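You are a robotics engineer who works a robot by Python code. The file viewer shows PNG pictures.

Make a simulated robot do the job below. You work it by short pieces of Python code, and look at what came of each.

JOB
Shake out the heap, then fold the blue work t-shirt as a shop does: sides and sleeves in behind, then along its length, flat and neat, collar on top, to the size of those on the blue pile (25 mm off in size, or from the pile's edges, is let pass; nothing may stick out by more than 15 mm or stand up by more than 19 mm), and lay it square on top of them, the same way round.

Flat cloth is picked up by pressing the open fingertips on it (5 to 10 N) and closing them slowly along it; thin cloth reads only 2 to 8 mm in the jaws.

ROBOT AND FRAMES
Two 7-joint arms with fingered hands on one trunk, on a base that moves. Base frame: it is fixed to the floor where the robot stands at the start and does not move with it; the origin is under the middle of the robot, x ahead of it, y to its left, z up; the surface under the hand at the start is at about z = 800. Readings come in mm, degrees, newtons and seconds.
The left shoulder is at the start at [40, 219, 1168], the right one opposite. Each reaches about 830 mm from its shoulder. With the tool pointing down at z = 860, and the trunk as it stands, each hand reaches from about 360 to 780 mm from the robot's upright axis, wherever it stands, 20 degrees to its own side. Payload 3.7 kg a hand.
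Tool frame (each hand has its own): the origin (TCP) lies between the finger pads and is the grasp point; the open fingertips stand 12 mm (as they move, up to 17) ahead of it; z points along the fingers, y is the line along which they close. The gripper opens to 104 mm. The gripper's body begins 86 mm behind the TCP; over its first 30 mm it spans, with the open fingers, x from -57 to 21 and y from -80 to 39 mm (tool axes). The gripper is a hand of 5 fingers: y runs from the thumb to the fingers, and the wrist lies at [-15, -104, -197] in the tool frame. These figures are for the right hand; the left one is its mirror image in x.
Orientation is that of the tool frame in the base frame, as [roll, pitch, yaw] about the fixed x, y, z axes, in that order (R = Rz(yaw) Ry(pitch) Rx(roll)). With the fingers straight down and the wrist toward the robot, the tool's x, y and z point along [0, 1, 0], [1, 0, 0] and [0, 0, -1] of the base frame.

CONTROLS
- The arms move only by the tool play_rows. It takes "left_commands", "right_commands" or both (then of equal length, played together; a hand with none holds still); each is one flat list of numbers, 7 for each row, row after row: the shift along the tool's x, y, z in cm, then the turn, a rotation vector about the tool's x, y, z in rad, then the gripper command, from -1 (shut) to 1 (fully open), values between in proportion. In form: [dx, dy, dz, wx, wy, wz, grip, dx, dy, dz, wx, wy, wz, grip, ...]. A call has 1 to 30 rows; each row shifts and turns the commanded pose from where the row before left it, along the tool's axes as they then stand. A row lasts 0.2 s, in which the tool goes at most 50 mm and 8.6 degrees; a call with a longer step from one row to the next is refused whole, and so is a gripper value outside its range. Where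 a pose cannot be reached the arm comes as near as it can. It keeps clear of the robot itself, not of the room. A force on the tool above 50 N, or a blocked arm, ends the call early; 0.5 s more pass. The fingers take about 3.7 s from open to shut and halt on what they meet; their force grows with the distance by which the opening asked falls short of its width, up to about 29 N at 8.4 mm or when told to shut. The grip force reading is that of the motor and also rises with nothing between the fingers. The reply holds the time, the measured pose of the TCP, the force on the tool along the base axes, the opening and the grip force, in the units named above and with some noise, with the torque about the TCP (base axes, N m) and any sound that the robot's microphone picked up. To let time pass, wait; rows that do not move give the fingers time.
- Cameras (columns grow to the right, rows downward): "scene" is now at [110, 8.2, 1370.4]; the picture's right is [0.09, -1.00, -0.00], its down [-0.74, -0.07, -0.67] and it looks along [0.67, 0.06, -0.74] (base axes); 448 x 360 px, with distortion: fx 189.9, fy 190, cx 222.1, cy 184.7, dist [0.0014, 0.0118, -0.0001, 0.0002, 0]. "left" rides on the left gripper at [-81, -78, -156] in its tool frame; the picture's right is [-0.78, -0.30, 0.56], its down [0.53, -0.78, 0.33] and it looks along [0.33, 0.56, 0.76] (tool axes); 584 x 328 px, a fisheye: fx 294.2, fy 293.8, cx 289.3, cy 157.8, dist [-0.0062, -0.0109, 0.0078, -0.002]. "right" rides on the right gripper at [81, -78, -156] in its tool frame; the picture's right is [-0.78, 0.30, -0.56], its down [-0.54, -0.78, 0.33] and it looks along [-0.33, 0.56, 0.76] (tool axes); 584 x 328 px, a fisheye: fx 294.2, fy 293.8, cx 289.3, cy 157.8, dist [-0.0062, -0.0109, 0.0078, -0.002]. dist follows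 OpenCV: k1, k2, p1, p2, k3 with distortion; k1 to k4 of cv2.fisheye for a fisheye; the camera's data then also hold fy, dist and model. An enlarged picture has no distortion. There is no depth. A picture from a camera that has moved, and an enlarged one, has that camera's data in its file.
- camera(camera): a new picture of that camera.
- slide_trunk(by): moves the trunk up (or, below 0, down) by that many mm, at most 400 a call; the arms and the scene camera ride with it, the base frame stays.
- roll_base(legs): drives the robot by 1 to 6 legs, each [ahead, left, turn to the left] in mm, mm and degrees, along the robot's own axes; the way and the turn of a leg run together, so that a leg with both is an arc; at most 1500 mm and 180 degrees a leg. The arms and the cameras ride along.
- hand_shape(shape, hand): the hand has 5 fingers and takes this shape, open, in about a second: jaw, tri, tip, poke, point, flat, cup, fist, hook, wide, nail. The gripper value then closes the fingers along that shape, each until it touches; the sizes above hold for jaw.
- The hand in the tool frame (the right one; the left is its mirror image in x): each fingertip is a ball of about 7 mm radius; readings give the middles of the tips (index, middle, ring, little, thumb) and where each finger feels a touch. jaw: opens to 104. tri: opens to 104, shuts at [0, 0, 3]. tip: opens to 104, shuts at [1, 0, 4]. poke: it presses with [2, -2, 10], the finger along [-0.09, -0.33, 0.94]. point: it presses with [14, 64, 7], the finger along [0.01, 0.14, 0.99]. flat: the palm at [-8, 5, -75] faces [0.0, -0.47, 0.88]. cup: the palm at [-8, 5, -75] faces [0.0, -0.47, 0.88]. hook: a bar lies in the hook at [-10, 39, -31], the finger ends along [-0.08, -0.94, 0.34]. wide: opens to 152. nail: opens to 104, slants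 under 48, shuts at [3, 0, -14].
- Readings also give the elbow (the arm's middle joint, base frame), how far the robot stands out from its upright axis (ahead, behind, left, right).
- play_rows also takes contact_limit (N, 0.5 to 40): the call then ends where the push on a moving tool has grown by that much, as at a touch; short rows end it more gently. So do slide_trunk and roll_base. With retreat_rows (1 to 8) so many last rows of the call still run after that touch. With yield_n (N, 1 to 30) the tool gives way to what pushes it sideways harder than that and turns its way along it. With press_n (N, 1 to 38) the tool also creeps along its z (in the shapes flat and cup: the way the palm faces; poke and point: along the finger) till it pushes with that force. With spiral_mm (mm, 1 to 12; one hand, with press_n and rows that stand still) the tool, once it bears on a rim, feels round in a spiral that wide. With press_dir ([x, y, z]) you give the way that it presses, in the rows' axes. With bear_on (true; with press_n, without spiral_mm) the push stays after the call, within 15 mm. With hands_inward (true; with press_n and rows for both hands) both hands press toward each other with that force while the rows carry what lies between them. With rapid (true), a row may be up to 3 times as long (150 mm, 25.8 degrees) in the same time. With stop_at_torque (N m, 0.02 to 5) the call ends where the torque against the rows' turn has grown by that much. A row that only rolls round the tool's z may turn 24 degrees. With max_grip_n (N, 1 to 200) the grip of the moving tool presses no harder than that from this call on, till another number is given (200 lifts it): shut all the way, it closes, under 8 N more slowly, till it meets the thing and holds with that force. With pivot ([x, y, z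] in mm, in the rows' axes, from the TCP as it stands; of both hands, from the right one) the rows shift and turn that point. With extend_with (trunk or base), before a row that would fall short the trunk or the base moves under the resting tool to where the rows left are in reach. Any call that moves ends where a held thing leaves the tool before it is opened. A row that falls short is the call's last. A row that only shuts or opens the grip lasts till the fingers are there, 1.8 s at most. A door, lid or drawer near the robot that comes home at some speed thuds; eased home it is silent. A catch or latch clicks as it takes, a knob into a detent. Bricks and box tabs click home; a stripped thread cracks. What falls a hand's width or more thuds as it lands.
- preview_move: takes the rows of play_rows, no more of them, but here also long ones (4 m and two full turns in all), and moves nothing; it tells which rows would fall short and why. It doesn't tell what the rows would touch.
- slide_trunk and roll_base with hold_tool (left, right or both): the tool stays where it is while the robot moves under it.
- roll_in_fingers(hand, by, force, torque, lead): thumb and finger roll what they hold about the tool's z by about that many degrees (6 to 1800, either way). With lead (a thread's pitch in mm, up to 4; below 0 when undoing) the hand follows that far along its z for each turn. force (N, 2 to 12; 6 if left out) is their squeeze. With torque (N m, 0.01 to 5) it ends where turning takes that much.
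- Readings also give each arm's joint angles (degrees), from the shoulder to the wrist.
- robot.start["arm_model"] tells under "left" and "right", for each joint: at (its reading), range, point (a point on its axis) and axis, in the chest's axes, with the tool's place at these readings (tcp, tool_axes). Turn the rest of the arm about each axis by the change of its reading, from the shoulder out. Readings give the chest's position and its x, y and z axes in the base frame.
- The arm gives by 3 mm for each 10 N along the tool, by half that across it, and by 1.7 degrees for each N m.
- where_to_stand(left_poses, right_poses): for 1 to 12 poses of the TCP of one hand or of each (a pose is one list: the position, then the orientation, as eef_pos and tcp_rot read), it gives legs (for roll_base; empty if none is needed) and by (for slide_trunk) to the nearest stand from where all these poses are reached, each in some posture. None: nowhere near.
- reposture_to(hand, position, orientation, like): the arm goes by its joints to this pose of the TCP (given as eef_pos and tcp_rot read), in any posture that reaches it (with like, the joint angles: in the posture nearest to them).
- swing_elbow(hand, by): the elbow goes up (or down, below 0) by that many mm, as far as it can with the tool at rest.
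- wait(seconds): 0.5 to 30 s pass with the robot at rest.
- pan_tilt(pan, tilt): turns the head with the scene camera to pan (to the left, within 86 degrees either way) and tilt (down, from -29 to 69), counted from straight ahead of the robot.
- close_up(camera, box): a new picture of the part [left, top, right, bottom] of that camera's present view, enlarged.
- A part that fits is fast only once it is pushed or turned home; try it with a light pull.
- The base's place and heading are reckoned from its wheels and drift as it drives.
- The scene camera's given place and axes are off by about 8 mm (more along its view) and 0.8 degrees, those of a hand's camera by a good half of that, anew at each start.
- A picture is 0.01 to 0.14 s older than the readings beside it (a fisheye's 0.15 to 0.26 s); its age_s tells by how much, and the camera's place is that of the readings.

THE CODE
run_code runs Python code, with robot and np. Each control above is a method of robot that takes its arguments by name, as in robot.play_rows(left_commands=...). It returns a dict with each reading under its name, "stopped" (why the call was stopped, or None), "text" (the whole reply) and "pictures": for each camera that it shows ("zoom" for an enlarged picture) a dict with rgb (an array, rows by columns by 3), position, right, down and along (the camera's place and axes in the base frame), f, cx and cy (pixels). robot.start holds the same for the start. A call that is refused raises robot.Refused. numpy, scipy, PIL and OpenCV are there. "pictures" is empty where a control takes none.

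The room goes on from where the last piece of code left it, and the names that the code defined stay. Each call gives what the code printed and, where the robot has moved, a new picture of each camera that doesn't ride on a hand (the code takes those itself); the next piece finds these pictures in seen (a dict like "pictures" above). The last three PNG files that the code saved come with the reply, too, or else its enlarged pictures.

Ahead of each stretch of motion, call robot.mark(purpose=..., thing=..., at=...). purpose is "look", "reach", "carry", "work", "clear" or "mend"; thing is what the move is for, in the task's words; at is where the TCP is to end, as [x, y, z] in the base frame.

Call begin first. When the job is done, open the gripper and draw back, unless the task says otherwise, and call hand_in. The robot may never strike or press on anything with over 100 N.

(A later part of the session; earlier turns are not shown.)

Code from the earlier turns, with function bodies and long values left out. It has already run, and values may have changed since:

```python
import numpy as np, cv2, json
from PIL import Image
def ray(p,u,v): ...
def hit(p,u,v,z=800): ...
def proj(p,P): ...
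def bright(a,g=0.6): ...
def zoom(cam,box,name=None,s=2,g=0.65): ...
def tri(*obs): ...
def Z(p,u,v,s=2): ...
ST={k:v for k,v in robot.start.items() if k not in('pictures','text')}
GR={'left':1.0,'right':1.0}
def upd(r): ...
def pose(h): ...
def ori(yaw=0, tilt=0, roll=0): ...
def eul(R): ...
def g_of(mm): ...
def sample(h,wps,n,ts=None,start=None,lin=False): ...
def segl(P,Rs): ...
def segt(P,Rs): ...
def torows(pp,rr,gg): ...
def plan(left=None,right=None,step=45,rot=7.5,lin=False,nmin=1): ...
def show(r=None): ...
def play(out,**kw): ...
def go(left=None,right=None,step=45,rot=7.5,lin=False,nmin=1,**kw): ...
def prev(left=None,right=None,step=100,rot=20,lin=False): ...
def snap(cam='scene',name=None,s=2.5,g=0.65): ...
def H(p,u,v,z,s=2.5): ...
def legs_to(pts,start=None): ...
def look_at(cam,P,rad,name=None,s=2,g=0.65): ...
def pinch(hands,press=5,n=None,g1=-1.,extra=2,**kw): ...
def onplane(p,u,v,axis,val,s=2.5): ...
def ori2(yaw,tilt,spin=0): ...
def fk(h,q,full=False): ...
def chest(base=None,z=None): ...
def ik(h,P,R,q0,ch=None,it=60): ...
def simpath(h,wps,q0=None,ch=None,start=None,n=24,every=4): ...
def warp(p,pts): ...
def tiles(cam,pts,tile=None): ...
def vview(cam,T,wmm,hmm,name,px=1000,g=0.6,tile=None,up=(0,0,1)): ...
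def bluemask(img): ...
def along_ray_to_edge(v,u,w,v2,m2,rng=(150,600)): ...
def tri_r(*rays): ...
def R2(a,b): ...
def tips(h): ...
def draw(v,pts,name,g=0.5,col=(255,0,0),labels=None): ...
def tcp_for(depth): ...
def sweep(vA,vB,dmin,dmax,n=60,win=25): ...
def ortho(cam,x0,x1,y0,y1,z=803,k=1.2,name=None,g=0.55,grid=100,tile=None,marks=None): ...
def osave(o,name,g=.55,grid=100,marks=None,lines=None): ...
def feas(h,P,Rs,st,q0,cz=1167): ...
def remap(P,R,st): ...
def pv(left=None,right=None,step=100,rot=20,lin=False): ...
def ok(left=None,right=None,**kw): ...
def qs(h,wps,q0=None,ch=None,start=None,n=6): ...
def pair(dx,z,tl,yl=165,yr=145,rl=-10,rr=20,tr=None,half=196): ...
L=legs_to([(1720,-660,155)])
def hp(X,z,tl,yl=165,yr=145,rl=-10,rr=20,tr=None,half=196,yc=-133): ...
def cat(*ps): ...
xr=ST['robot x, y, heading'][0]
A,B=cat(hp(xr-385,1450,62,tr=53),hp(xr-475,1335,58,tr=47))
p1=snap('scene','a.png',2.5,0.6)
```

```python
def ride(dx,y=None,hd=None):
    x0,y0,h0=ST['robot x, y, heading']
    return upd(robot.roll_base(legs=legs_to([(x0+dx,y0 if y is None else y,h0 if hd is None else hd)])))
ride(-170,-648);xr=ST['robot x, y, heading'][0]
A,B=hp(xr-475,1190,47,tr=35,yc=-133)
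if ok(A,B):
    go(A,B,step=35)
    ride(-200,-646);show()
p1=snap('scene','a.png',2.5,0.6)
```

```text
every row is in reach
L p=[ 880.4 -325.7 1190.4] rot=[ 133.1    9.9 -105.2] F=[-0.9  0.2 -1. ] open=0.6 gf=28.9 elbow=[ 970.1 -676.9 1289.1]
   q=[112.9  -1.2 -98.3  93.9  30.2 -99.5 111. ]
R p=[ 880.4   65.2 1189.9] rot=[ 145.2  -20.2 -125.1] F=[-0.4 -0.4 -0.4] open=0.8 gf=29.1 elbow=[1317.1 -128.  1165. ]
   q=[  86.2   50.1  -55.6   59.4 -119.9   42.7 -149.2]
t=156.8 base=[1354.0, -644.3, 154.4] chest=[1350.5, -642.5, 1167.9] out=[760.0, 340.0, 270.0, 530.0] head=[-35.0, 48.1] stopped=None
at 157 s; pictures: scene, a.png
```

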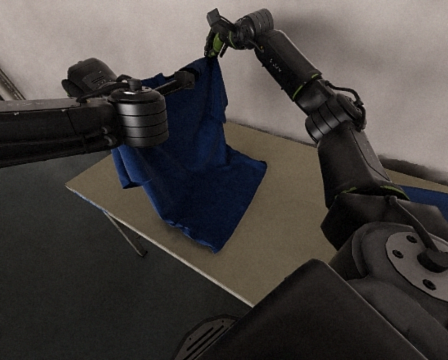

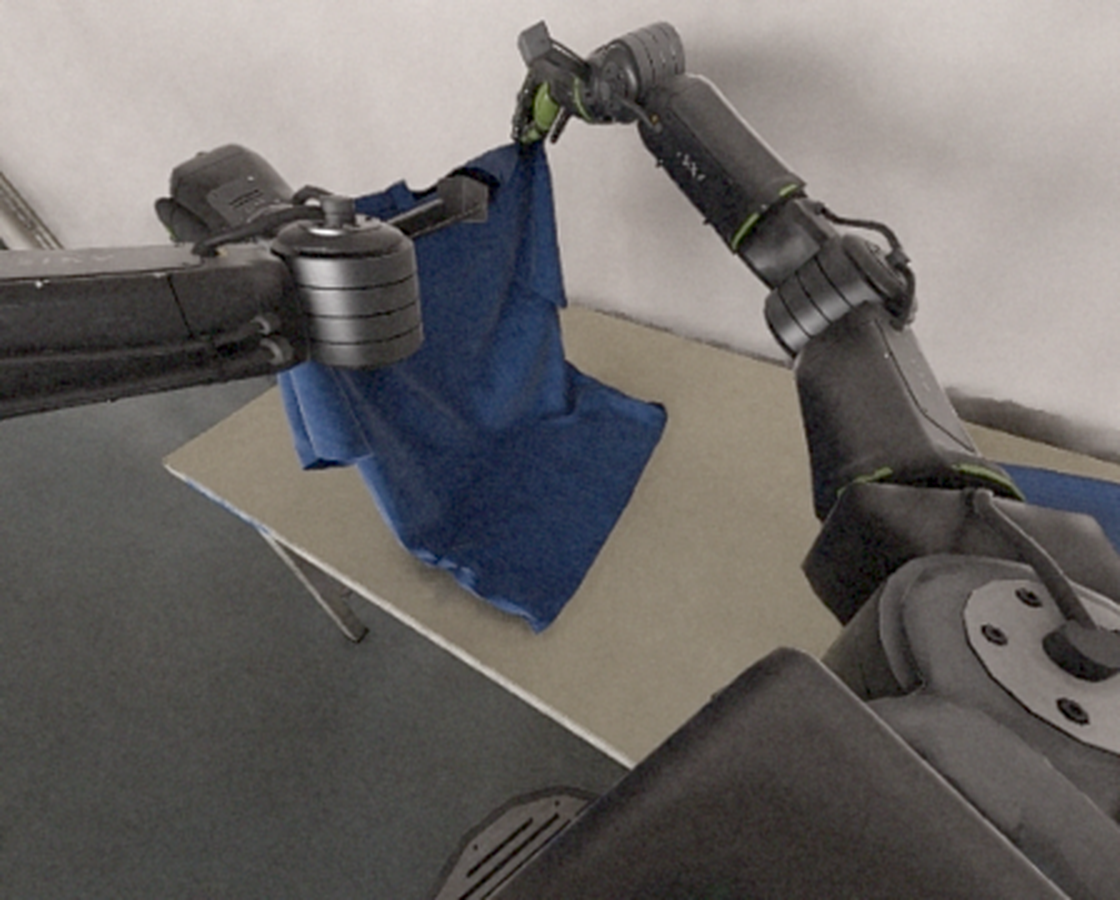

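```python
print(H(p1,540,632,803),H(p1,665,407,803),H(p1,165,462,800),H(p1,635,765,800))
xr=ST['robot x, y, heading'][0]
A,B=hp(xr-455,1035,35,tr=25,yc=-131)
if ok(A,B):
    go(A,B,step=35)
    ride(-175,-643);show()
p1=snap('scene','a.png',2.5,0.6)
```

```text
[1161.2 -368.   803. ] [1146.4   91.9  803. ] [ 496.1 -423.6  800. ] [1315.6 -437.5  800. ]
every row is in reach
L p=[ 718.9 -325.  1034.7] rot=[ 145.    10.2 -105.2] F=[-0.6  0.3 -0.8] open=0.6 gf=29.0 elbow=[ 770.1 -665.1 1198. ]
   q=[  96.2   -1.4 -102.2   96.4   25.3  -98.7  117.4]
R p=[ 719.6   67.  1035.3] rot=[ 155.   -20.  -124.9] F=[-0.1 -0.1 -0.2] open=0.7 gf=28.8 elbow=[1159.1 -125.  1116.1]
   q=[  72.1   53.2  -57.1   59.5 -109.9   36.  -156.6]
t=164.7 base=[1169.8, -643.2, 154.5] chest=[1170.7, -640.6, 1167.2] out=[750.0, 340.0, 270.0, 540.0] head=[-35.0, 48.1] stopped=None
at 165 s; pictures: scene, a.png
```

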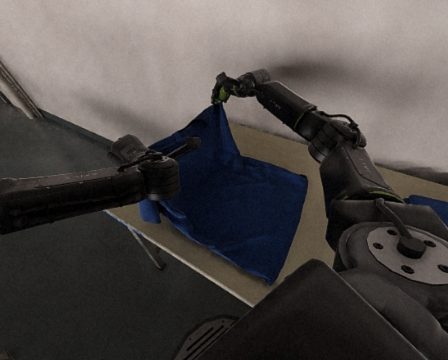

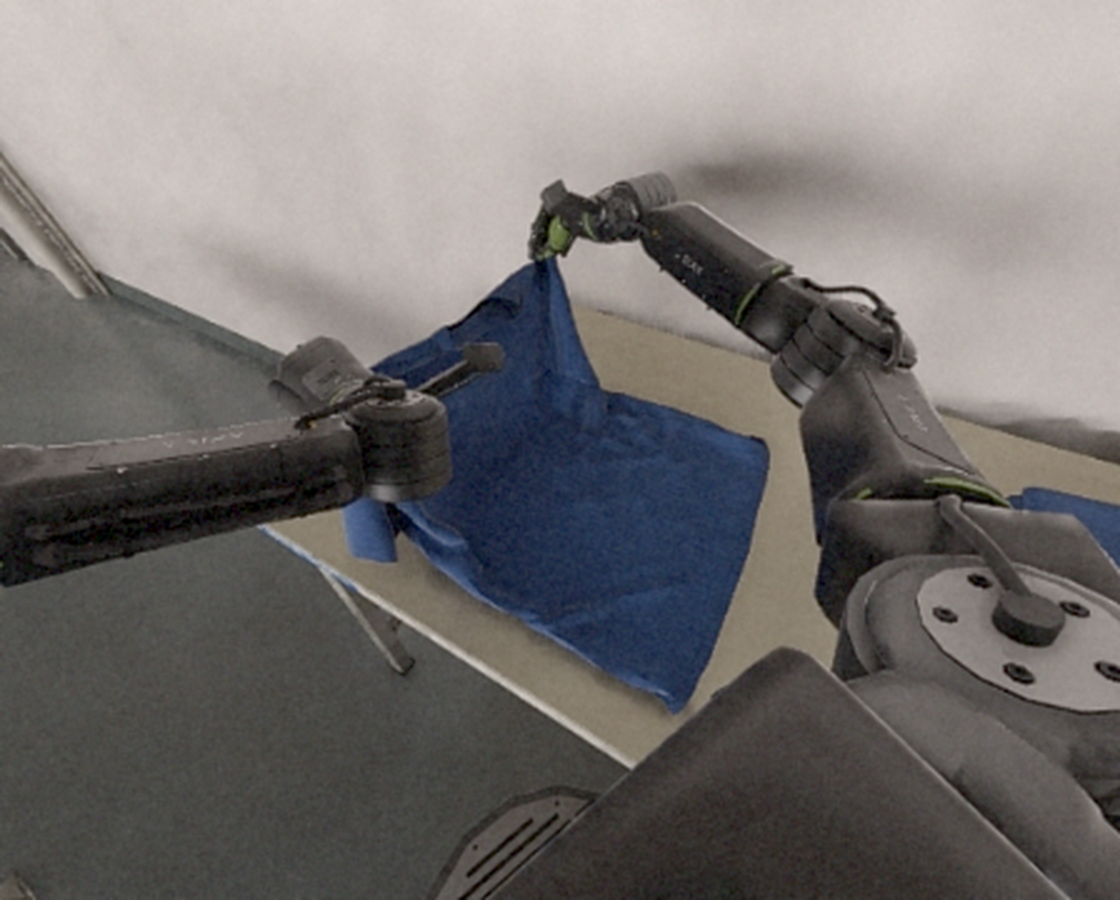

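```python
print(H(p1,678,713,803),H(p1,767,440,803),H(p1,635,765,800))
vs=vview('scene',[880,-130,850],750,600,'a.png',1100,0.45)
pl=snap('left',None);pr=snap('right',None)
Image.fromarray(bright(np.vstack([pl['rgb'],pr['rgb']]),.5)).resize((1000,1124),Image.LANCZOS).save('c.png')
```

```text
[1157.  -369.5  803. ] [1144.1   98.6  803. ] [1135.4 -436.2  800. ]
at 166 s; pictures: a.png, c.png
```

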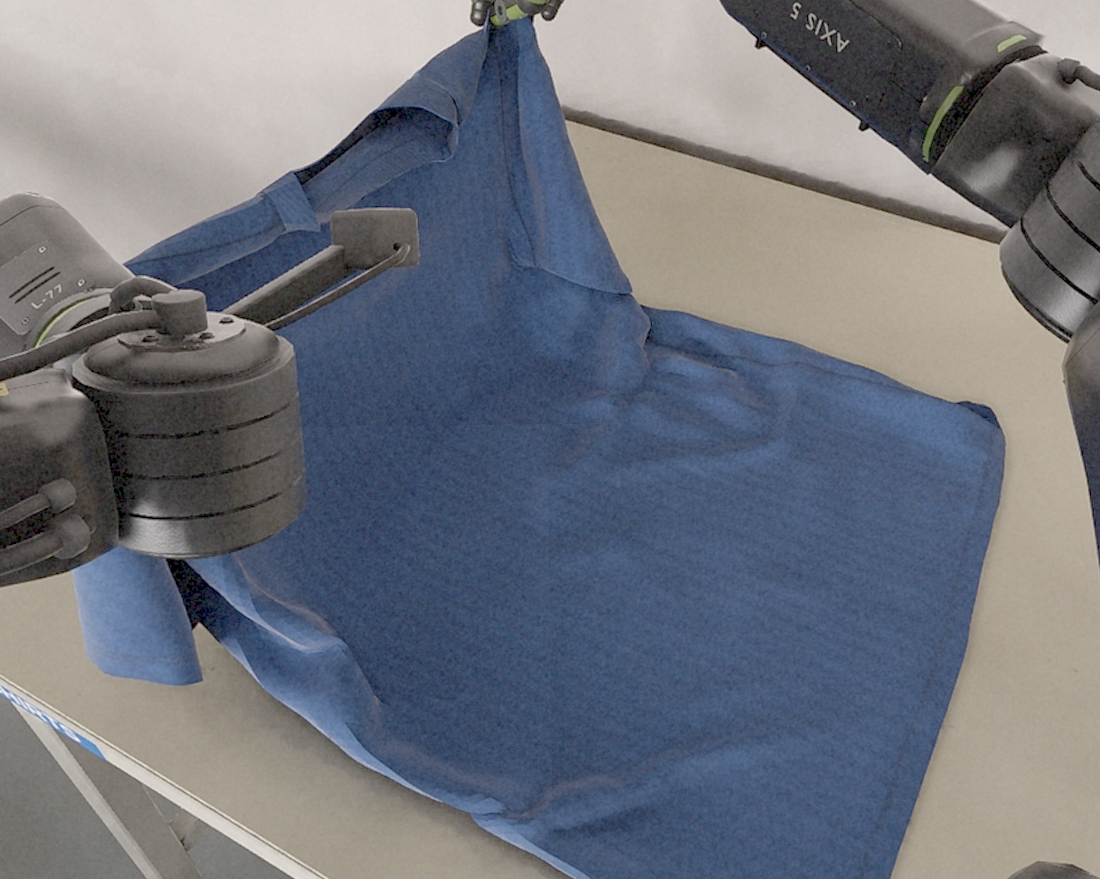

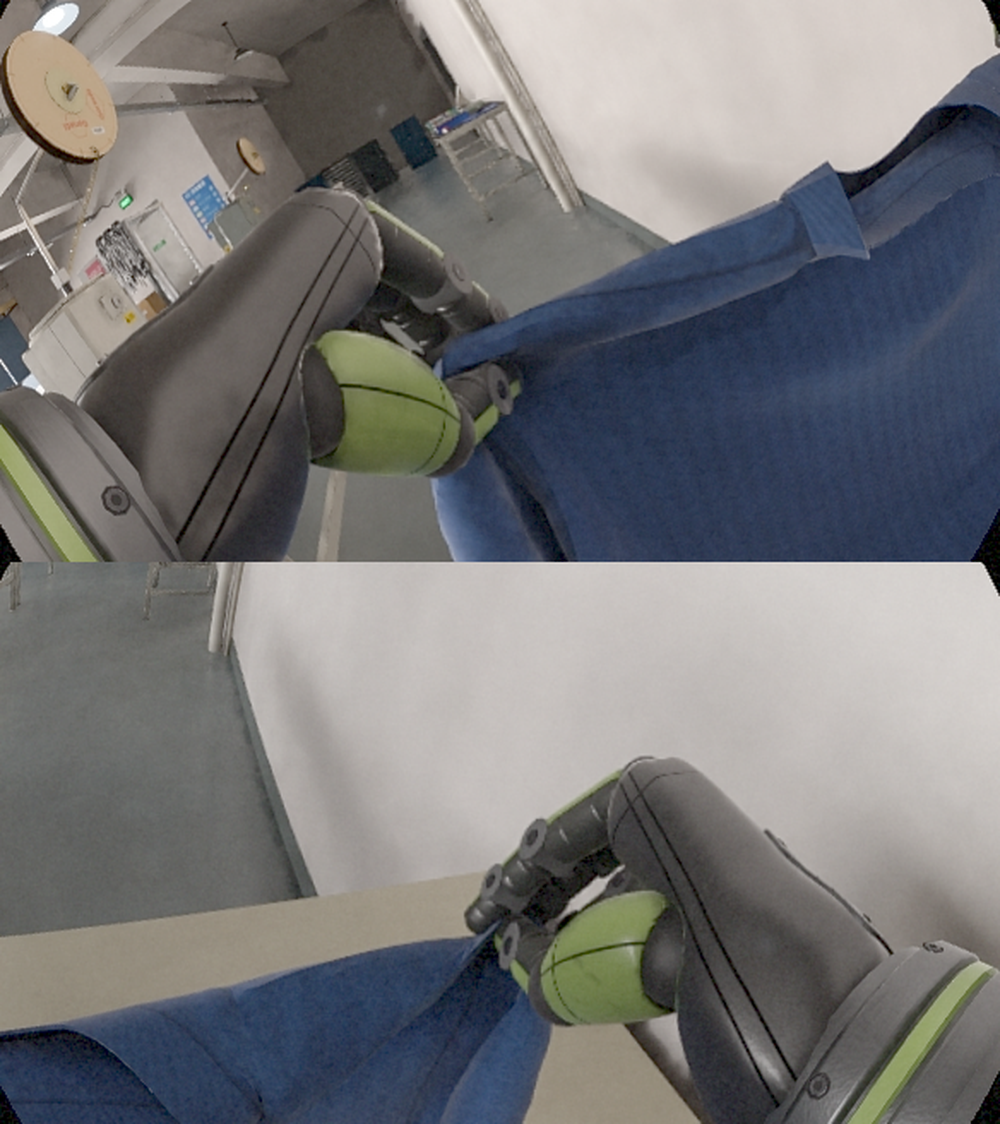

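```python
xr=ST['robot x, y, heading'][0]
A,B=hp(xr-440,935,27,tr=20,yc=-130,yr=142)
print(pv(*cat((A,B),hp(xr-440,830,22,tr=20,yc=-130,yr=140,rr=12,rl=-5))))
print(pv(*cat((A,B),hp(xr-410,830,12,tr=12,yc=-130,yr=140,rr=10,rl=-5))))
if ok(A,B):
    go(A,B,step=35)
    ride(-160,-641);show()
vs=vview('scene',[820,-130,830],850,650,'a.png',1100,0.45)
```

```text
(True, 'every row is in reach')
(True, 'every row is in reach')
every row is in reach
L p=[ 567.7 -323.4  935. ] rot=[ 153.1    9.8 -104.9] F=[-0.3  0.7 -0.2] open=0.6 gf=29.0 elbow=[ 608.1 -662.9 1131.9]
   q=[  84.5   -1.2 -104.    92.8   21.1  -93.9  118.2]
R p=[566.8  68.6 935.7] rot=[ 160.   -20.  -127.9] F=[-0.2 -0.1 -0.1] open=0.7 gf=28.9 elbow=[ 995.9 -129.  1083.8]
   q=[  64.1   51.3  -58.7   55.5 -108.8   30.  -156.8]
t=169.8 base=[1010.6, -637.4, 154.5] chest=[1008.9, -637.5, 1166.9] out=[740.0, 340.0, 270.0, 540.0] head=[-35.0, 48.1] stopped=None
at 171 s; pictures: scene, a.png
```

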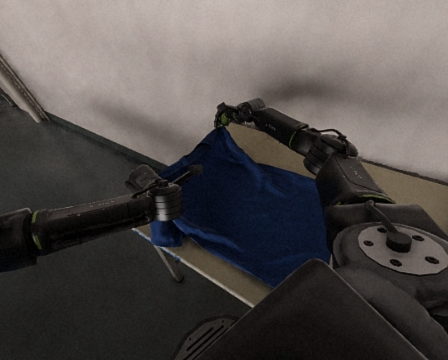

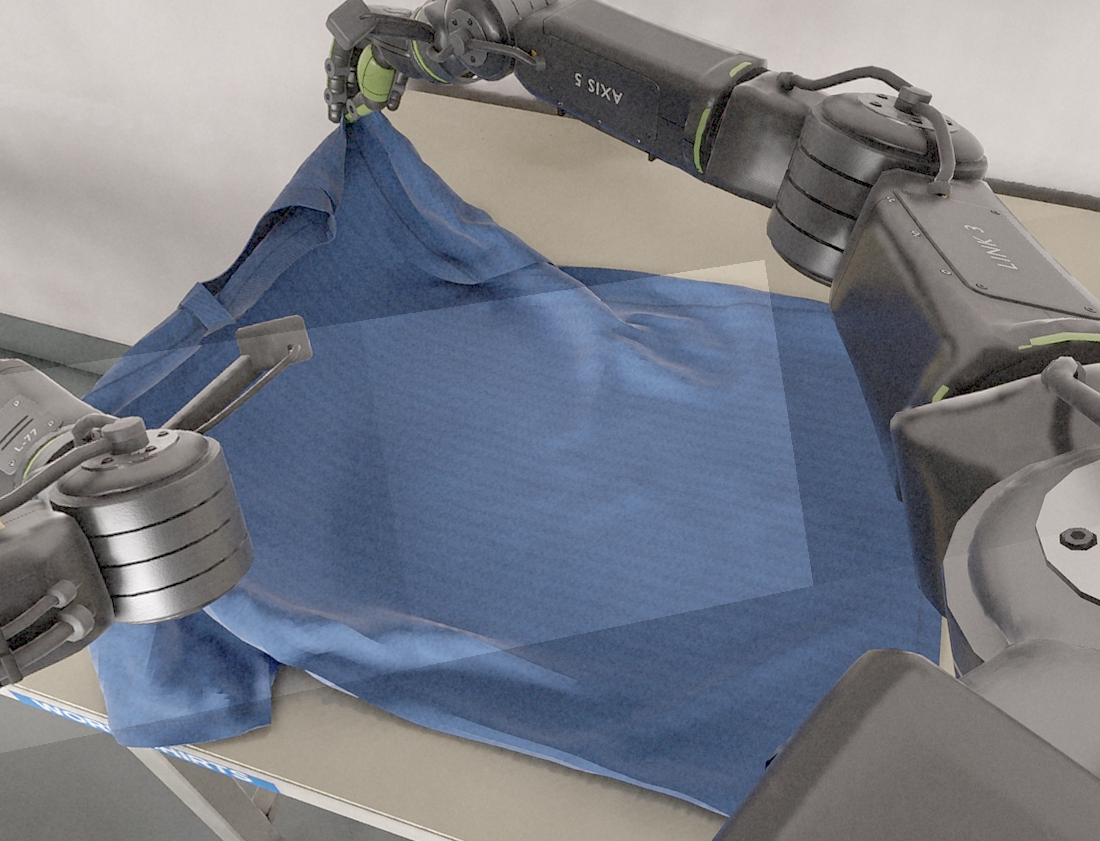

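```python
print(hit(vs,942,640,803))
A,B=hp(548,828,20,tr=24,yc=-128,yr=140,rr=12,rl=-5)
if ok(A,B):
    go(A,B,step=30);show()
    robot.mark(purpose='clear',thing='shoulders of the blue work t-shirt',at=[560,-330,960])
    r=upd(robot.play_rows(left_commands=[0,0,0,0,0,0,g_of(42)],right_commands=[0,0,0,0,0,0,g_of(42)]));GR.update(left=g_of(42),right=g_of(42))
    pl=snap('left',None);pr=snap('right',None)
    Image.fromarray(bright(np.vstack([pl['rgb'],pr['rgb']]),.5)).resize((1000,1124),Image.LANCZOS).save('c.png')
```

```text
[1123.2 -215.1  803. ]
every row is in reach
L p=[ 548.5 -323.8  827.9] rot=[ 160.1    5.1 -105.1] F=[-0.4  0.5  0.4] open=0.6 gf=28.4 elbow=[ 626.  -670.1 1055.1]
   q=[  69.8   -1.5 -101.4   78.3   14.1  -83.3  108.7]
R p=[547.6  67.3 828.5] rot=[ 156.1  -12.  -129.9] F=[ 0.2 -0.6  0.1] open=0.7 gf=29.4 elbow=[ 955.9 -158.8 1038.1]
   q=[  56.9   40.4  -60.2   42.9 -133.    16.1 -143. ]
t=172.2 base=[1010.6, -637.4, 154.5] chest=[1008.8, -637.8, 1167.4] out=[750.0, 340.0, 270.0, 520.0] head=[-35.0, 48.1] stopped=None
at 174 s; pictures: scene, c.png
```

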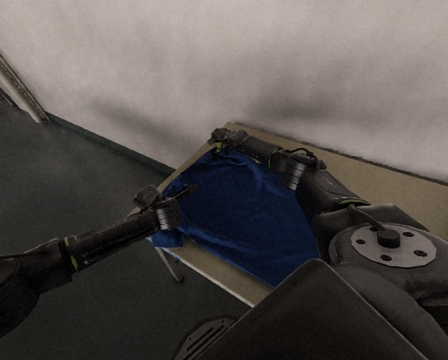

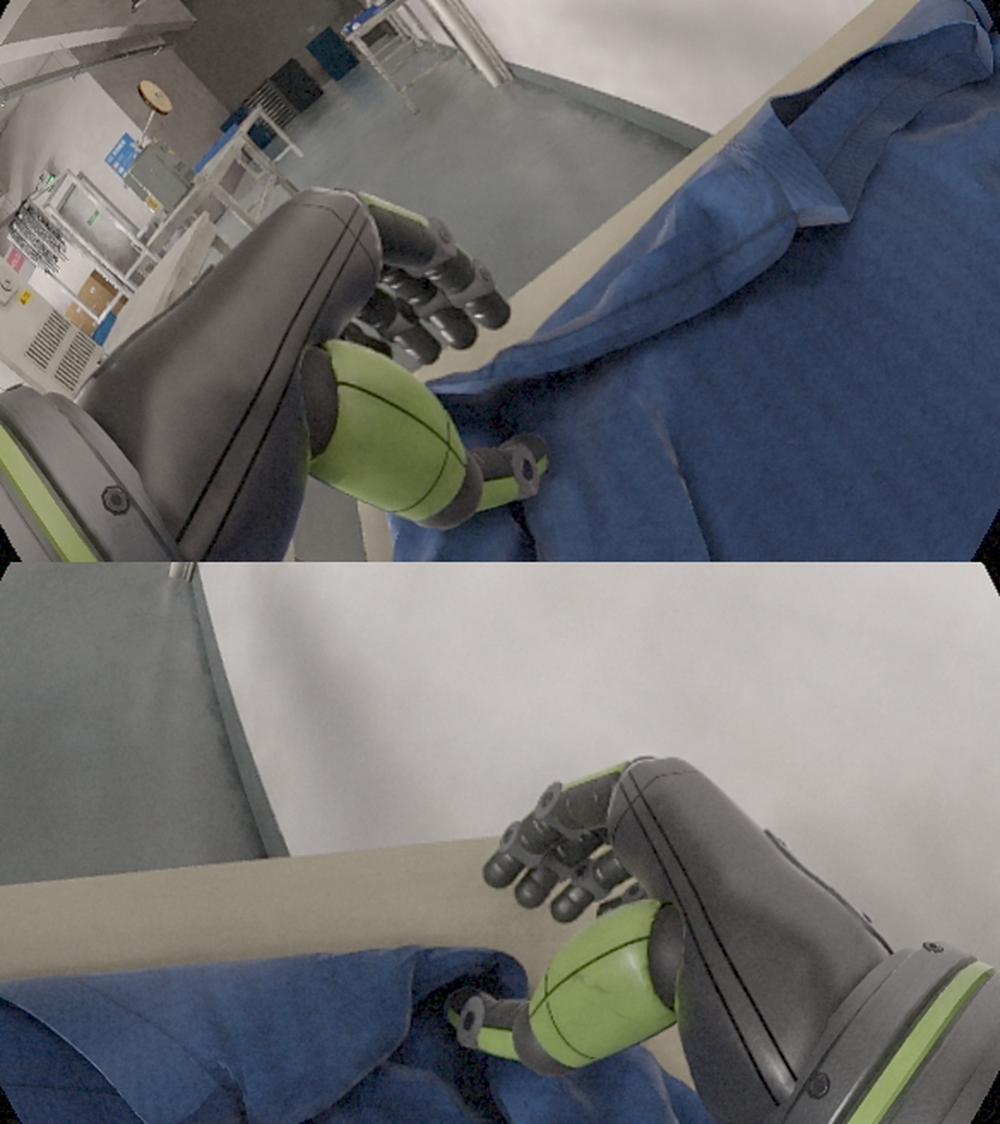

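```python
ol=ortho('left',470,720,-400,-50,z=815,k=2.2,name='a.png',g=.45,grid=50,marks=tips('left'))
orr=ortho('right',470,720,-200,150,z=815,k=2.2,name='b.png',g=.45,grid=50,marks=tips('right'))
vl=vview('left',[575,-230,815],220,160,'c.png',1000,0.45)
print(tips('left'),tips('right'),ol['cam'],orr['cam'])
```

```text
[[ 522.9 -311.5  835.4]
 [ 518.8 -328.9  832.8]
 [ 515.5 -345.   835.4]
 [ 512.6 -359.8  845.8]
 [ 573.9 -329.1  815.6]] [[524.8  82.1 838. ]
 [535.   94.4 834.1]
 [547.6 107.9 834.6]
 [561.4 119.  842.8]
 [565.2  48.5 815.5]] [ 688.  -289.4  954.6] [614.3 -61.1 955. ]
at 174 s; pictures: a.png, b.png, c.png
```

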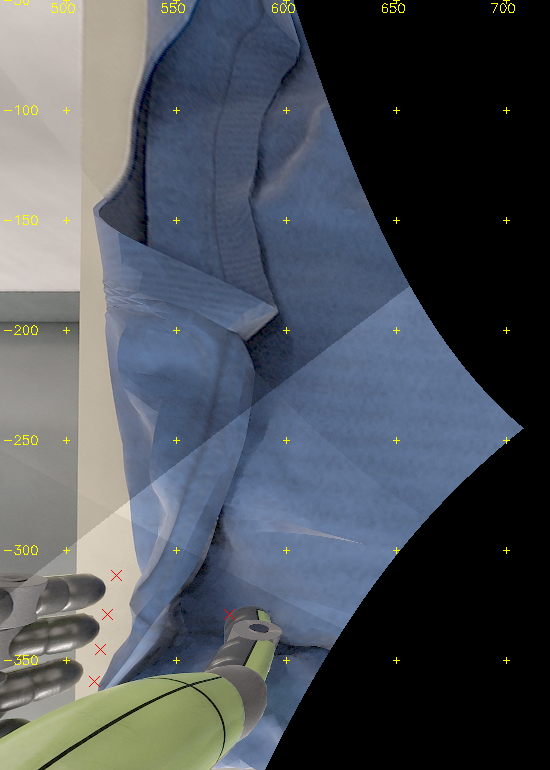

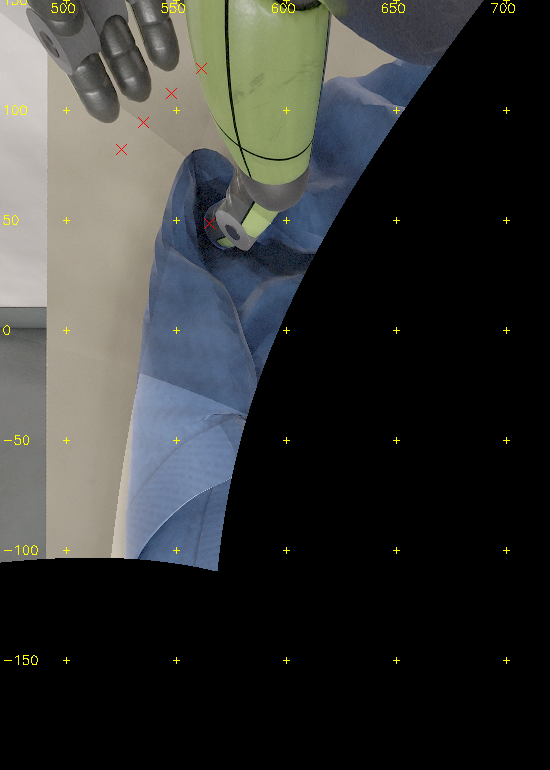

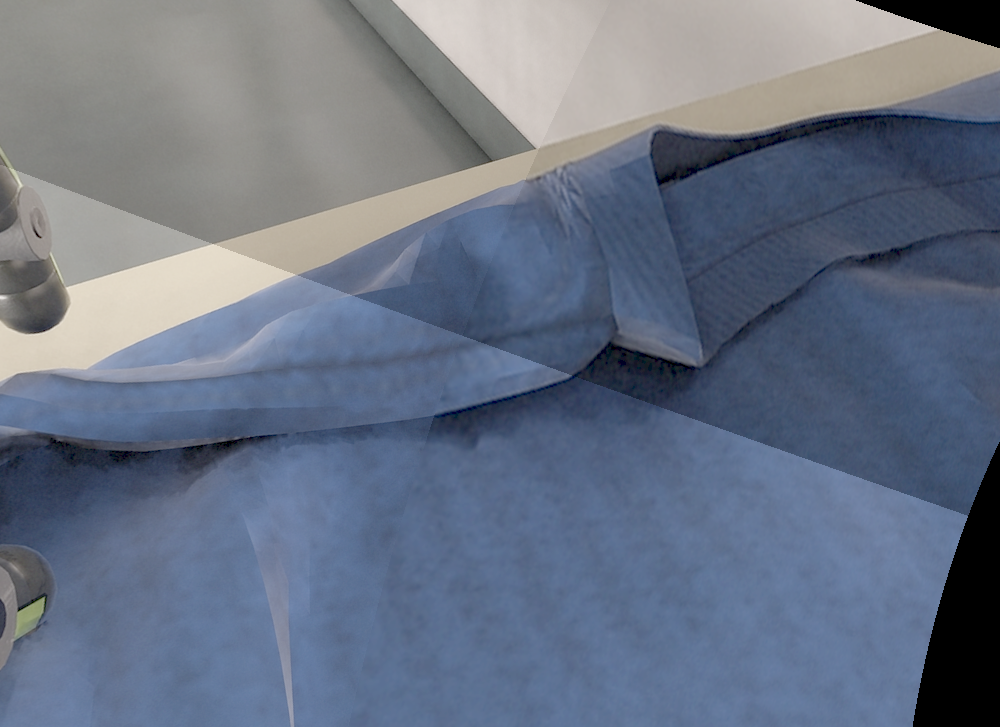

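```python
robot.mark(purpose='mend',thing='collar of the blue work t-shirt: turned back',at=[566,-208,822])
Rg=ori(170,22,0)
W=[([566,-300,848],Rg),([570,-225,848],Rg),([569,-208,829],Rg)]
if ok(W):
    go(W,step=28);show();print(tips('left'))
    vl=vview('left',[570,-208,820],200,160,'a.png',900,0.45)
    go([([566,-208,820],Rg,-1)],nmin=8)
    upd(robot.play_rows(left_commands=[0,0,0,0,0,0,-1]*2));show()
    vl=vview('left',[570,-208,820],200,160,'b.png',900,0.45)
```

```text
left hand would fall short: row 2 (row 2: the arm would meet the robot's body; short by 49.0 mm and 0.0 degrees; no clear posture reaches the last pose from here; it does with the base 0.0 mm ahead and -100.0 to the left; it does with the tool turned by [27.0, -5.0, -11.0] degrees about the base axes
at 174 s; pictures: scene
```

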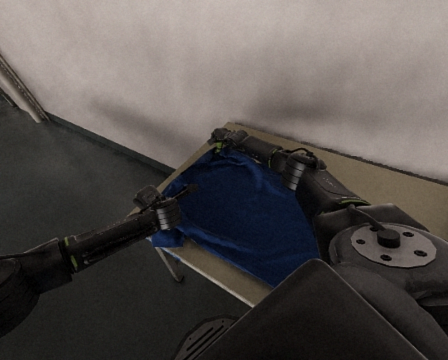

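```python
robot.mark(purpose='mend',thing='collar of the blue work t-shirt: turned back',at=[570,-45,822])
WL=[([550,-330,870],ori(165,18,-5)),([545,-400,990],ori(155,10,0))]
WR=[([555,60,865],ori(143,22,10)),([575,-40,868],ori(165,20,0))]
print(qs('right',WR+[([570,-45,822],ori(165,20,0))]))
if ok(WL,WR+[([570,-45,822],ori(165,20,0))]):
    go(WL,WR,step=35);show()
    vr=vview('right',[575,-70,820],220,170,'a.png',900,0.45)
    vl=vview('left',[575,-110,820],300,220,'b.png',900,0.45)
    vs=vview('scene',[820,-130,810],900,650,'c.png',1200,0.45)
```

```text
['[60, 45, -63, 50, -126, 22, -149] e0 elb[972, -144, 1058]', '[59, 55, -70, 75, -120, 24, -162] e0 elb[1021, -126, 1072]', '[55, 51, -70, 69, -123, 19, -161] e0 elb[1009, -135, 1052]']
every row is in reach
L p=[ 545.3 -400.3  989.9] rot=[ 169.9    0.  -115. ] F=[-0.6  0.2  0.1] open=42.7 gf=0.1 elbow=[ 571.  -752.1 1149. ]
   q=[ 86.6  16.3 -86.  103.7  40.3 -90.8  85.8]
R p=[573.9 -41.6 867. ] rot=[ 159.9    0.3 -104.9] F=[-0.1  0.3  0.3] open=43.0 gf=0.1 elbow=[1022.8 -127.  1070.9]
   q=[  58.6   55.4  -68.6   76.  -122.2   24.8 -160.9]
t=176.0 base=[1010.7, -637.4, 154.5] chest=[1009.4, -638.7, 1165.8] out=[700.0, 340.0, 340.0, 540.0] head=[-35.0, 48.1] stopped=None
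at 176 s; pictures: scene, a.png, b.png, c.png
```

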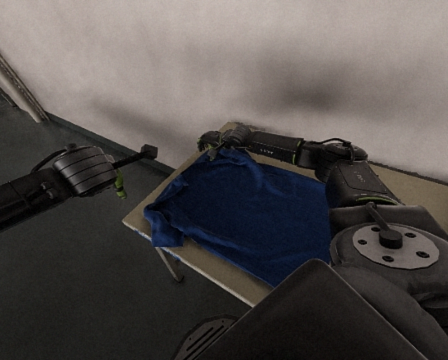

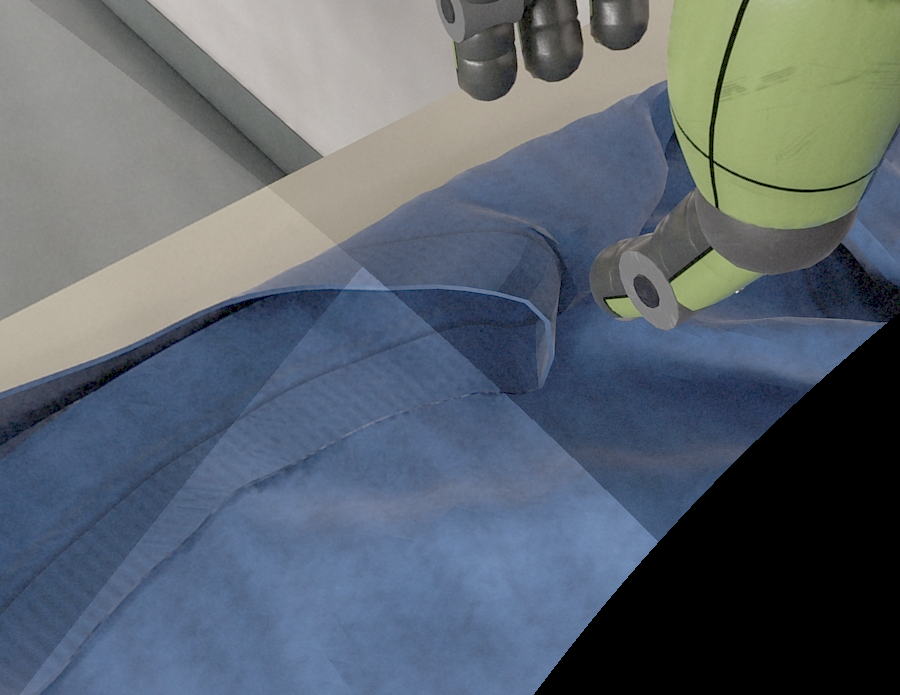

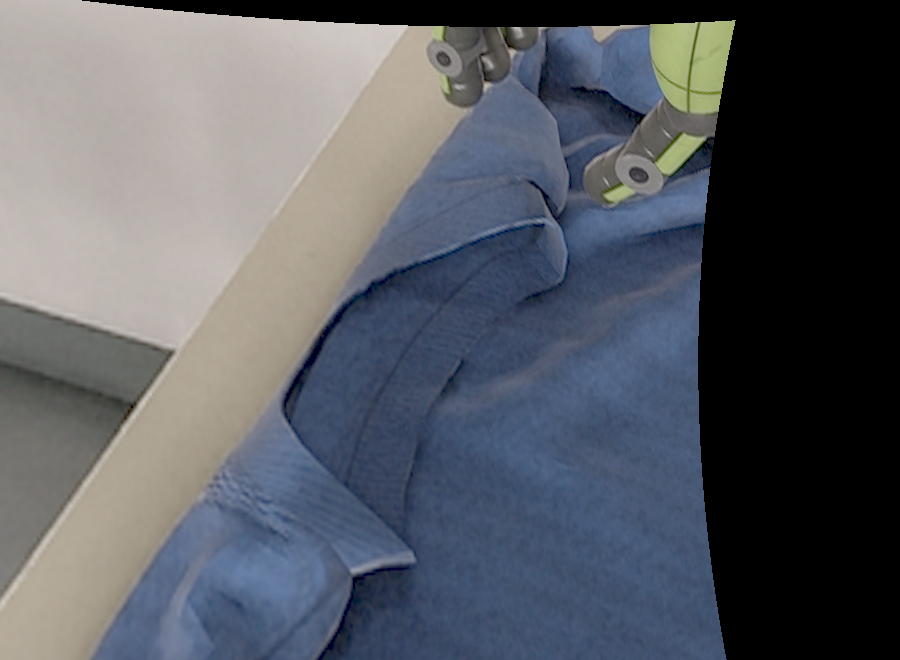

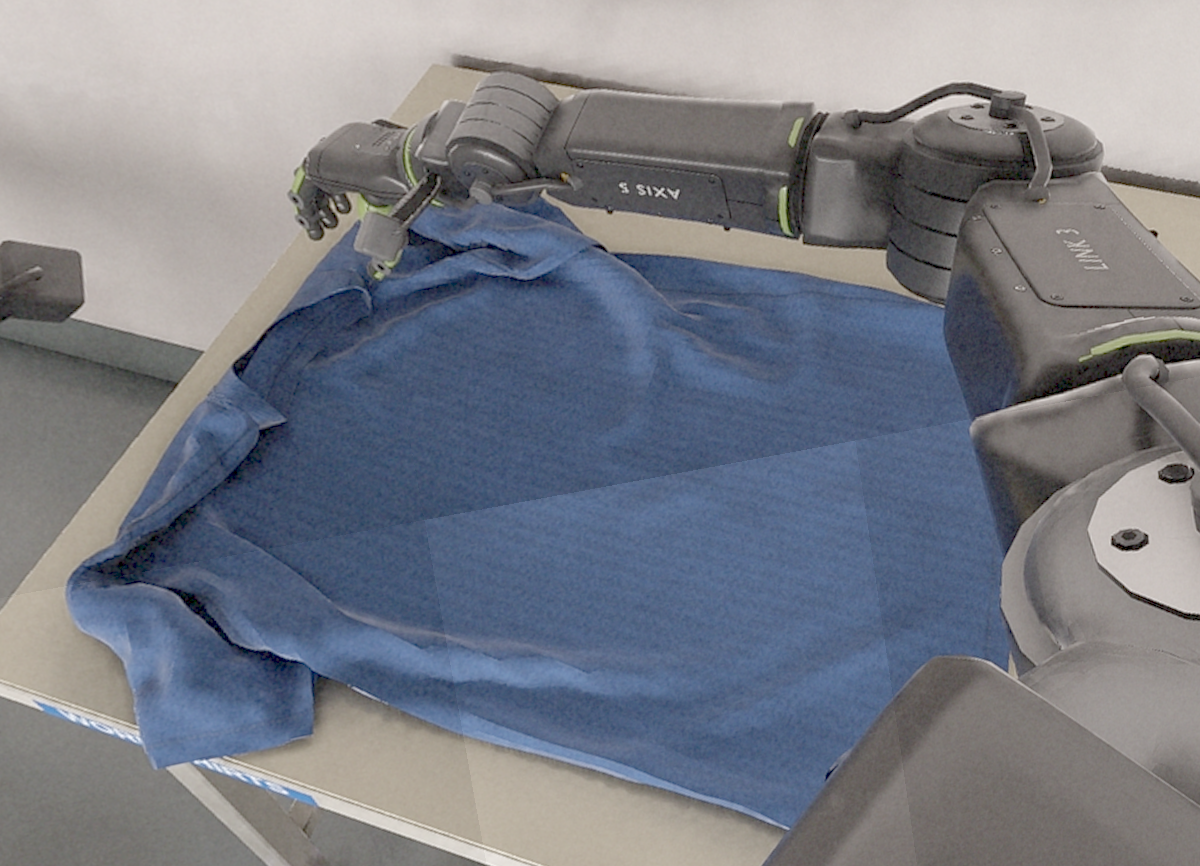

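```python
T=tips('right');print(T);print(proj(vr,T),proj(vl,T),proj(vs,T),sep='\n')
print('rib top',tri((vr,546,316),(vl,543,222),(vs,365,290)))
print('rib bot',tri((vr,541,388),(vl,562,282),(vs,370,316)))
print('seam',tri((vr,535,228),(vl,528,181)))
print('near tip',tri((vl,414,560),(vs,286,422)))
print('idx',tri((vr,486,70),(vl,463,88),(vs,316,232)),'thumb',tri((vr,622,282),(vl,603,182),(vs,378,269)))
```

```text
[[545.6 -40.4 873.1]
 [549.7 -24.5 872.7]
 [554.9  -7.4 877.2]
 [561.4   6.6 889.2]
 [599.3 -48.3 853.5]]
[[467.   57.6]
 [530.9  41.3]
 [601.7   6.9]
 [673.9 -52.5]
 [603.1 267.4]]
[[441.2  62.3]
 [468.6  40.1]
 [499.1   6. ]
 [530.5 -40.8]
 [580.9 156.5]]
[[306.5 223.9]
 [320.4 213.2]
 [334.6 197.3]
 [346.4 176.5]
 [367.7 261.7]]
rib top (array([585.8, -45.3, 817.8]), [3.7, 1.7, 2.1])
rib bot (array([594.9, -55.7, 801.7]), [5.7, 4.3, 2.6])
seam (array([580. , -49.7, 844.3]), [5.1, 5.1])
near tip (array([ 597. , -196.9,  821.8]), [0.4, 0.4])
idx (array([555.3, -44.7, 871.8]), [4.2, 3.2, 1.1]) thumb (array([605.8, -47.3, 847.4]), [4.3, 3.5, 0.9])
at 176 s; pictures: none, as the robot has not moved
```

```python
Rg=ori(165,14,0)
go(right=[([574,-40,826],Rg,g_of(46))],step=15)
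go(right=[([574,-40,820],Rg,-1)],nmin=9)
upd(robot.play_rows(right_commands=[0,0,0,0,0,0,-1]*2));show()
go(right=[([560,-40,845],Rg),([535,-40,856],ori(165,8,0))],step=15);show()
vl=vview('left',[555,-110,820],330,240,'b.png',900,0.45)
```

```text
L p=[ 545.4 -400.1  989.7] rot=[ 169.9    0.  -115. ] F=[-0.5  0.2  0.2] open=42.7 gf=0.1 elbow=[ 571.  -752.1 1149. ]
   q=[ 86.6  16.3 -86.  103.6  40.3 -90.8  85.8]
R p=[574.5 -39.9 820. ] rot=[ 166.    -0.1 -105.1] F=[-0.1  0.1  1.4] open=4.8 gf=28.8 elbow=[ 999.9 -135.2 1061. ]
   q=[  59.1   50.7  -72.    67.4 -114.    26.  -169. ]
t=180.6 base=[1010.7, -637.4, 154.5] chest=[1009.3, -638.7, 1165.8] out=[700.0, 340.0, 340.0, 520.0] head=[-35.0, 48.1] stopped=None
L p=[ 546.  -399.4  989.8] rot=[ 169.9    0.  -115. ] F=[-0.3  0.1 -0.1] open=42.7 gf=0.0 elbow=[ 572.1 -752.1 1150.1]
   q=[ 86.5  16.2 -86.1 103.7  40.2 -90.8  85.9]
R p=[536.2 -40.7 856.7] rot=[ 172.1    0.4 -105.3] F=[-0.6  0.3  0. ] open=1.6 gf=28.6 elbow=[ 938.1 -140.  1127.6]
   q=[  81.6   43.  -101.2   57.   -92.6   27.6 -171.7]
t=182.5 base=[1010.7, -637.4, 154.5] chest=[1009.2, -638.5, 1166.9] out=[730.0, 340.0, 340.0, 490.0] head=[-35.0, 48.1] stopped=None
at 183 s; pictures: scene, b.png
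```

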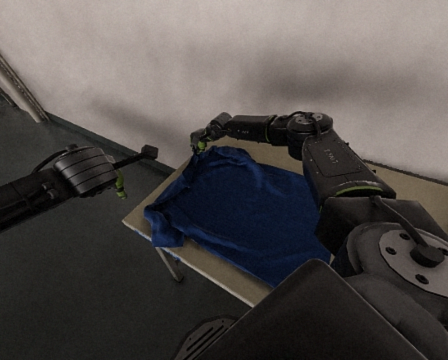

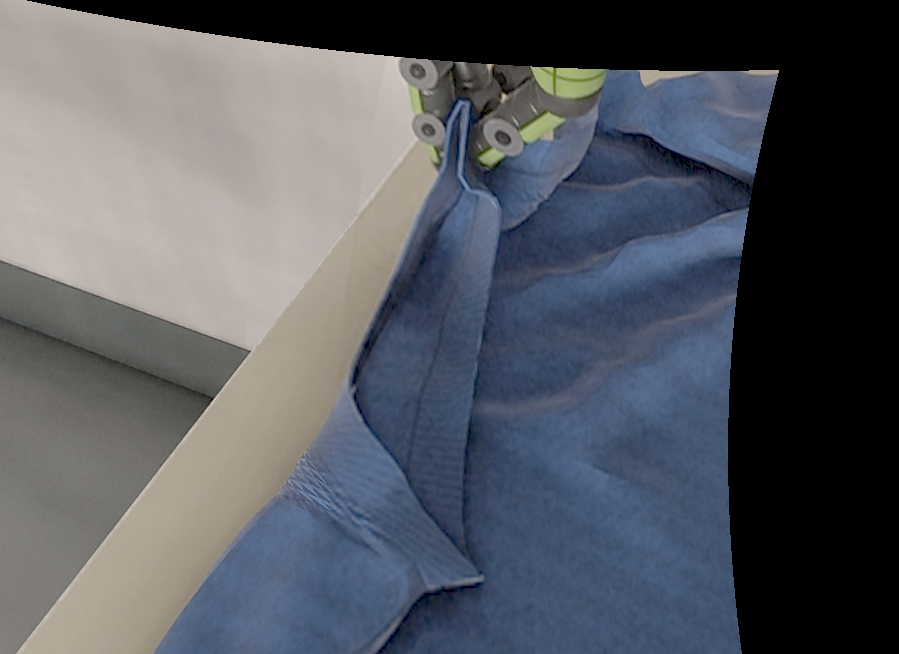

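```python
W=[([500,-40,856],ori(158,10,3)),([474,-42,835],ori(155,10,3))]
if ok(right=W):
    go(right=W,step=18);show()
    vl=vview('left',[535,-110,820],360,260,'b.png',900,0.45)
    vs=vview('scene',[640,-130,810],600,520,'c.png',1000,0.45)
```

```text
right hand would fall short: row 1 (row 1: joint 7 at its end (1 is at the shoulder); short by 67.0 mm and 10.0 degrees
at 183 s; pictures: scene
```

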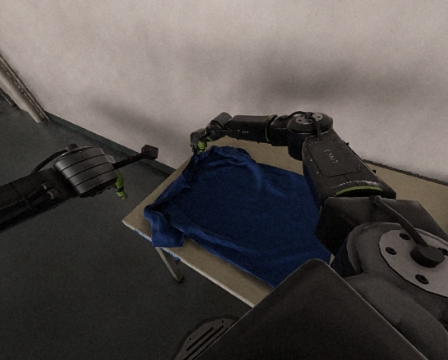

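```python
done=False
for yaw,tl,rl in((150,20,3),(148,28,6),(140,25,8)):
    W=[([515,-40,858],ori((165+yaw)/2,(8+tl)/2,rl/2)),([500,-40,856],ori(yaw,tl,rl)),([474,-42,838],ori(yaw,tl,rl))]
    a,t=pv(right=W,step=18,rot=7);print(yaw,tl,t)
    if a: done=True;break
if done:
    go(right=W,step=18,rot=7);show()
    vl=vview('left',[535,-110,820],360,260,'b.png',900,0.45)
    vs=vview('scene',[640,-130,810],600,520,'c.png',1000,0.45)
```

```text
150 20 every row is in reach
L p=[ 545.3 -400.1  989.6] rot=[ 169.9    0.  -115. ] F=[-0.6  0.1 -0.2] open=42.7 gf=0.0 elbow=[ 572.  -751.1 1150. ]
   q=[ 86.5  16.2 -86.1 103.7  40.2 -90.8  85.9]
R p=[471.5 -42.1 837.4] rot=[ 160.3   -3.1 -119.5] F=[0.  0.6 0.3] open=0.2 gf=28.3 elbow=[ 896.9 -171.  1089.9]
   q=[  74.2   33.1  -96.5   48.3 -137.2   20.6 -121. ]
t=185.8 base=[1010.7, -637.4, 154.5] chest=[1008.0, -639.0, 1166.9] out=[780.0, 340.0, 340.0, 440.0] head=[-35.0, 48.1] stopped=None
at 186 s; pictures: scene, b.png, c.png
```

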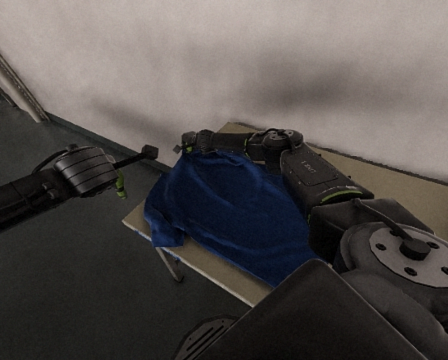

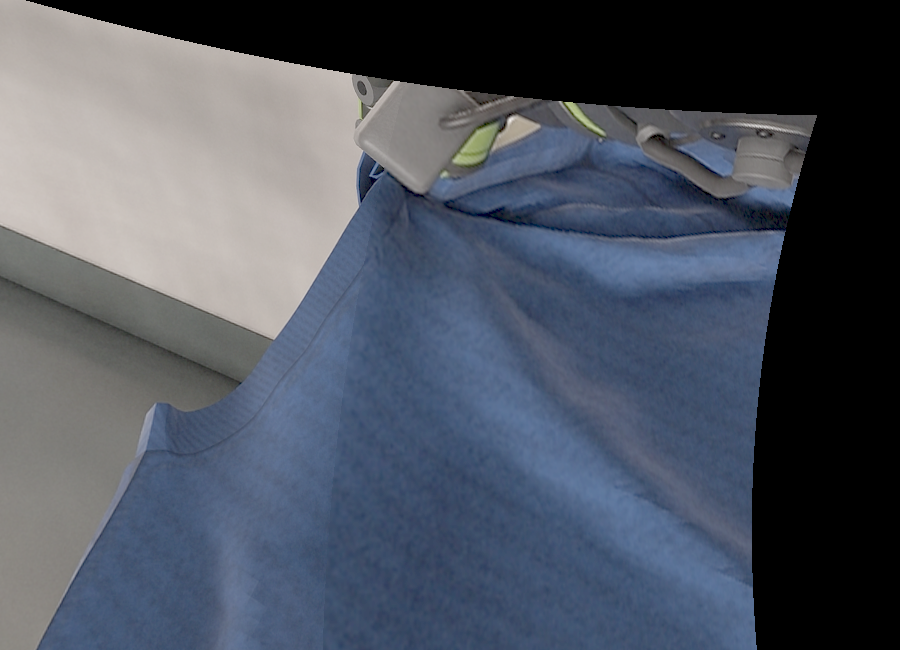

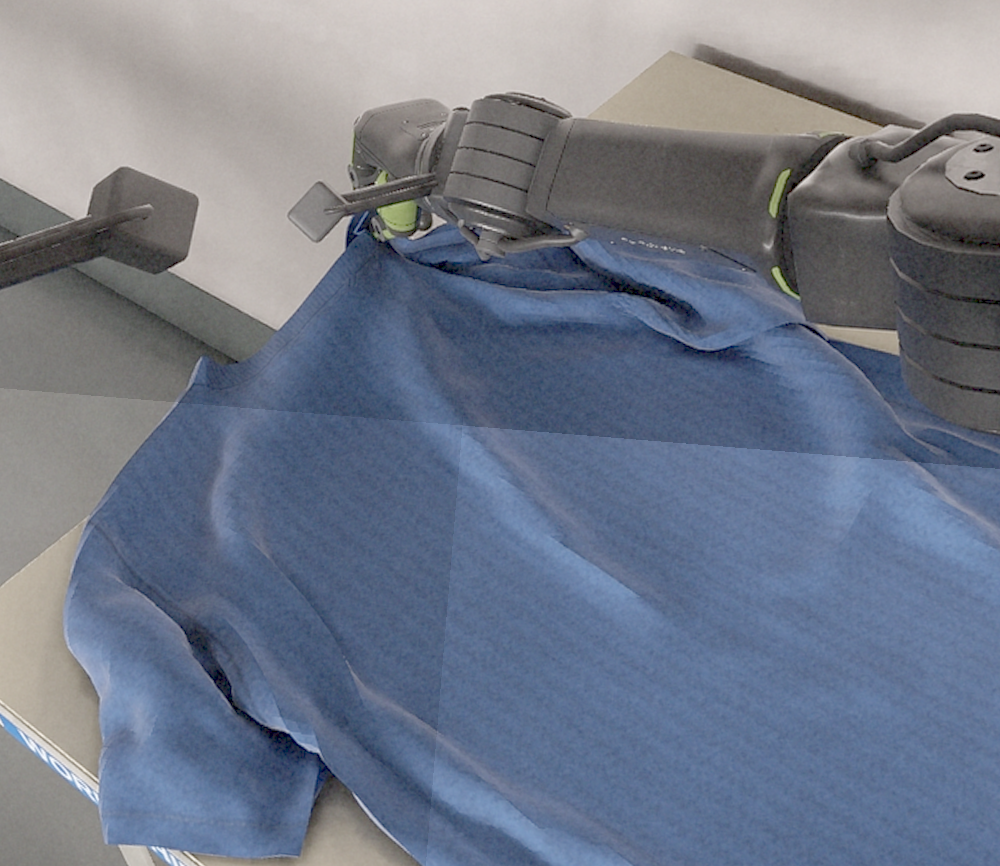

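```python
robot.mark(purpose='clear',thing='collar of the blue work t-shirt',at=[600,60,960])
go(right=[([474,-42,828],None,g_of(36))],nmin=4)
upd(robot.play_rows(right_commands=[0,0,0,0,0,0,g_of(36)]))
WR=[([478,-38,870],ori(148,20,3),g_of(40)),([540,10,940],ori(145,12,5),g_of(50)),([625,70,950],ori(140,5,5),g_of(56))]
WL=[([555,-395,985],ori(155,10,0),g_of(45)),([590,-375,965],ori(158,5,0),g_of(50)),([625,-352,950],ori(160,0,0),g_of(56))]
if ok(WL,WR):
    go(WL,WR);show()
    vs=vview('scene',[760,-130,810],850,650,'c.png',1100,0.45)
    robot.mark(purpose='reach',thing='hem corners of the blue work t-shirt',at=[1110,-352,815])
    ride(485,-630);show()
    upd(robot.pan_tilt(pan=-30,tilt=55))
    vs=vview('scene',[950,-130,810],950,750,'b.png',1100,0.45)
```

```text
every row is in reach
L p=[ 625.4 -351.1  950.1] rot=[-180.    -0.3 -110.1] F=[-0.4  0.1  0.1] open=55.0 gf=0.0 elbow=[ 604.1 -673.1 1128.1]
   q=[ 82.2   0.8 -85.6  93.3  45.2 -98.2  92.9]
R p=[625.2  69.9 949.7] rot=[ 174.8   -5.2 -129.8] F=[-0.4  0.3  0.3] open=55.2 gf=0.0 elbow=[1004.  -116.  1163.1]
   q=[  88.5   56.2  -94.1   59.7 -100.    43.6 -154.7]
t=190.1 base=[1010.7, -637.4, 154.5] chest=[1009.7, -637.5, 1168.4] out=[710.0, 340.0, 270.0, 550.0] head=[-35.0, 48.1] stopped=None
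L p=[1114.5 -344.8  950.1] rot=[ 180.    -0.2 -110.7] F=[-0.7 -0.2  0.3] open=55.0 gf=0.0 elbow=[1089.  -666.1 1128.2]
   q=[ 82.2   0.7 -85.5  93.2  45.2 -98.2  92.9]
R p=[1118.1   75.9  950.3] rot=[ 174.9   -5.2 -130.3] F=[-0.4  0.4  0.5] open=55.2 gf=0.1 elbow=[1493.8 -113.  1163.2]
   q=[  88.6   56.   -94.1   59.4  -99.8   43.8 -155. ]
t=193.6 base=[1501.1, -640.7, 154.1] chest=[1495.8, -635.3, 1168.3] out=[710.0, 340.0, 270.0, 550.0] head=[-35.0, 48.1] stopped=None
at 195 s; pictures: scene, c.png, b.png
```

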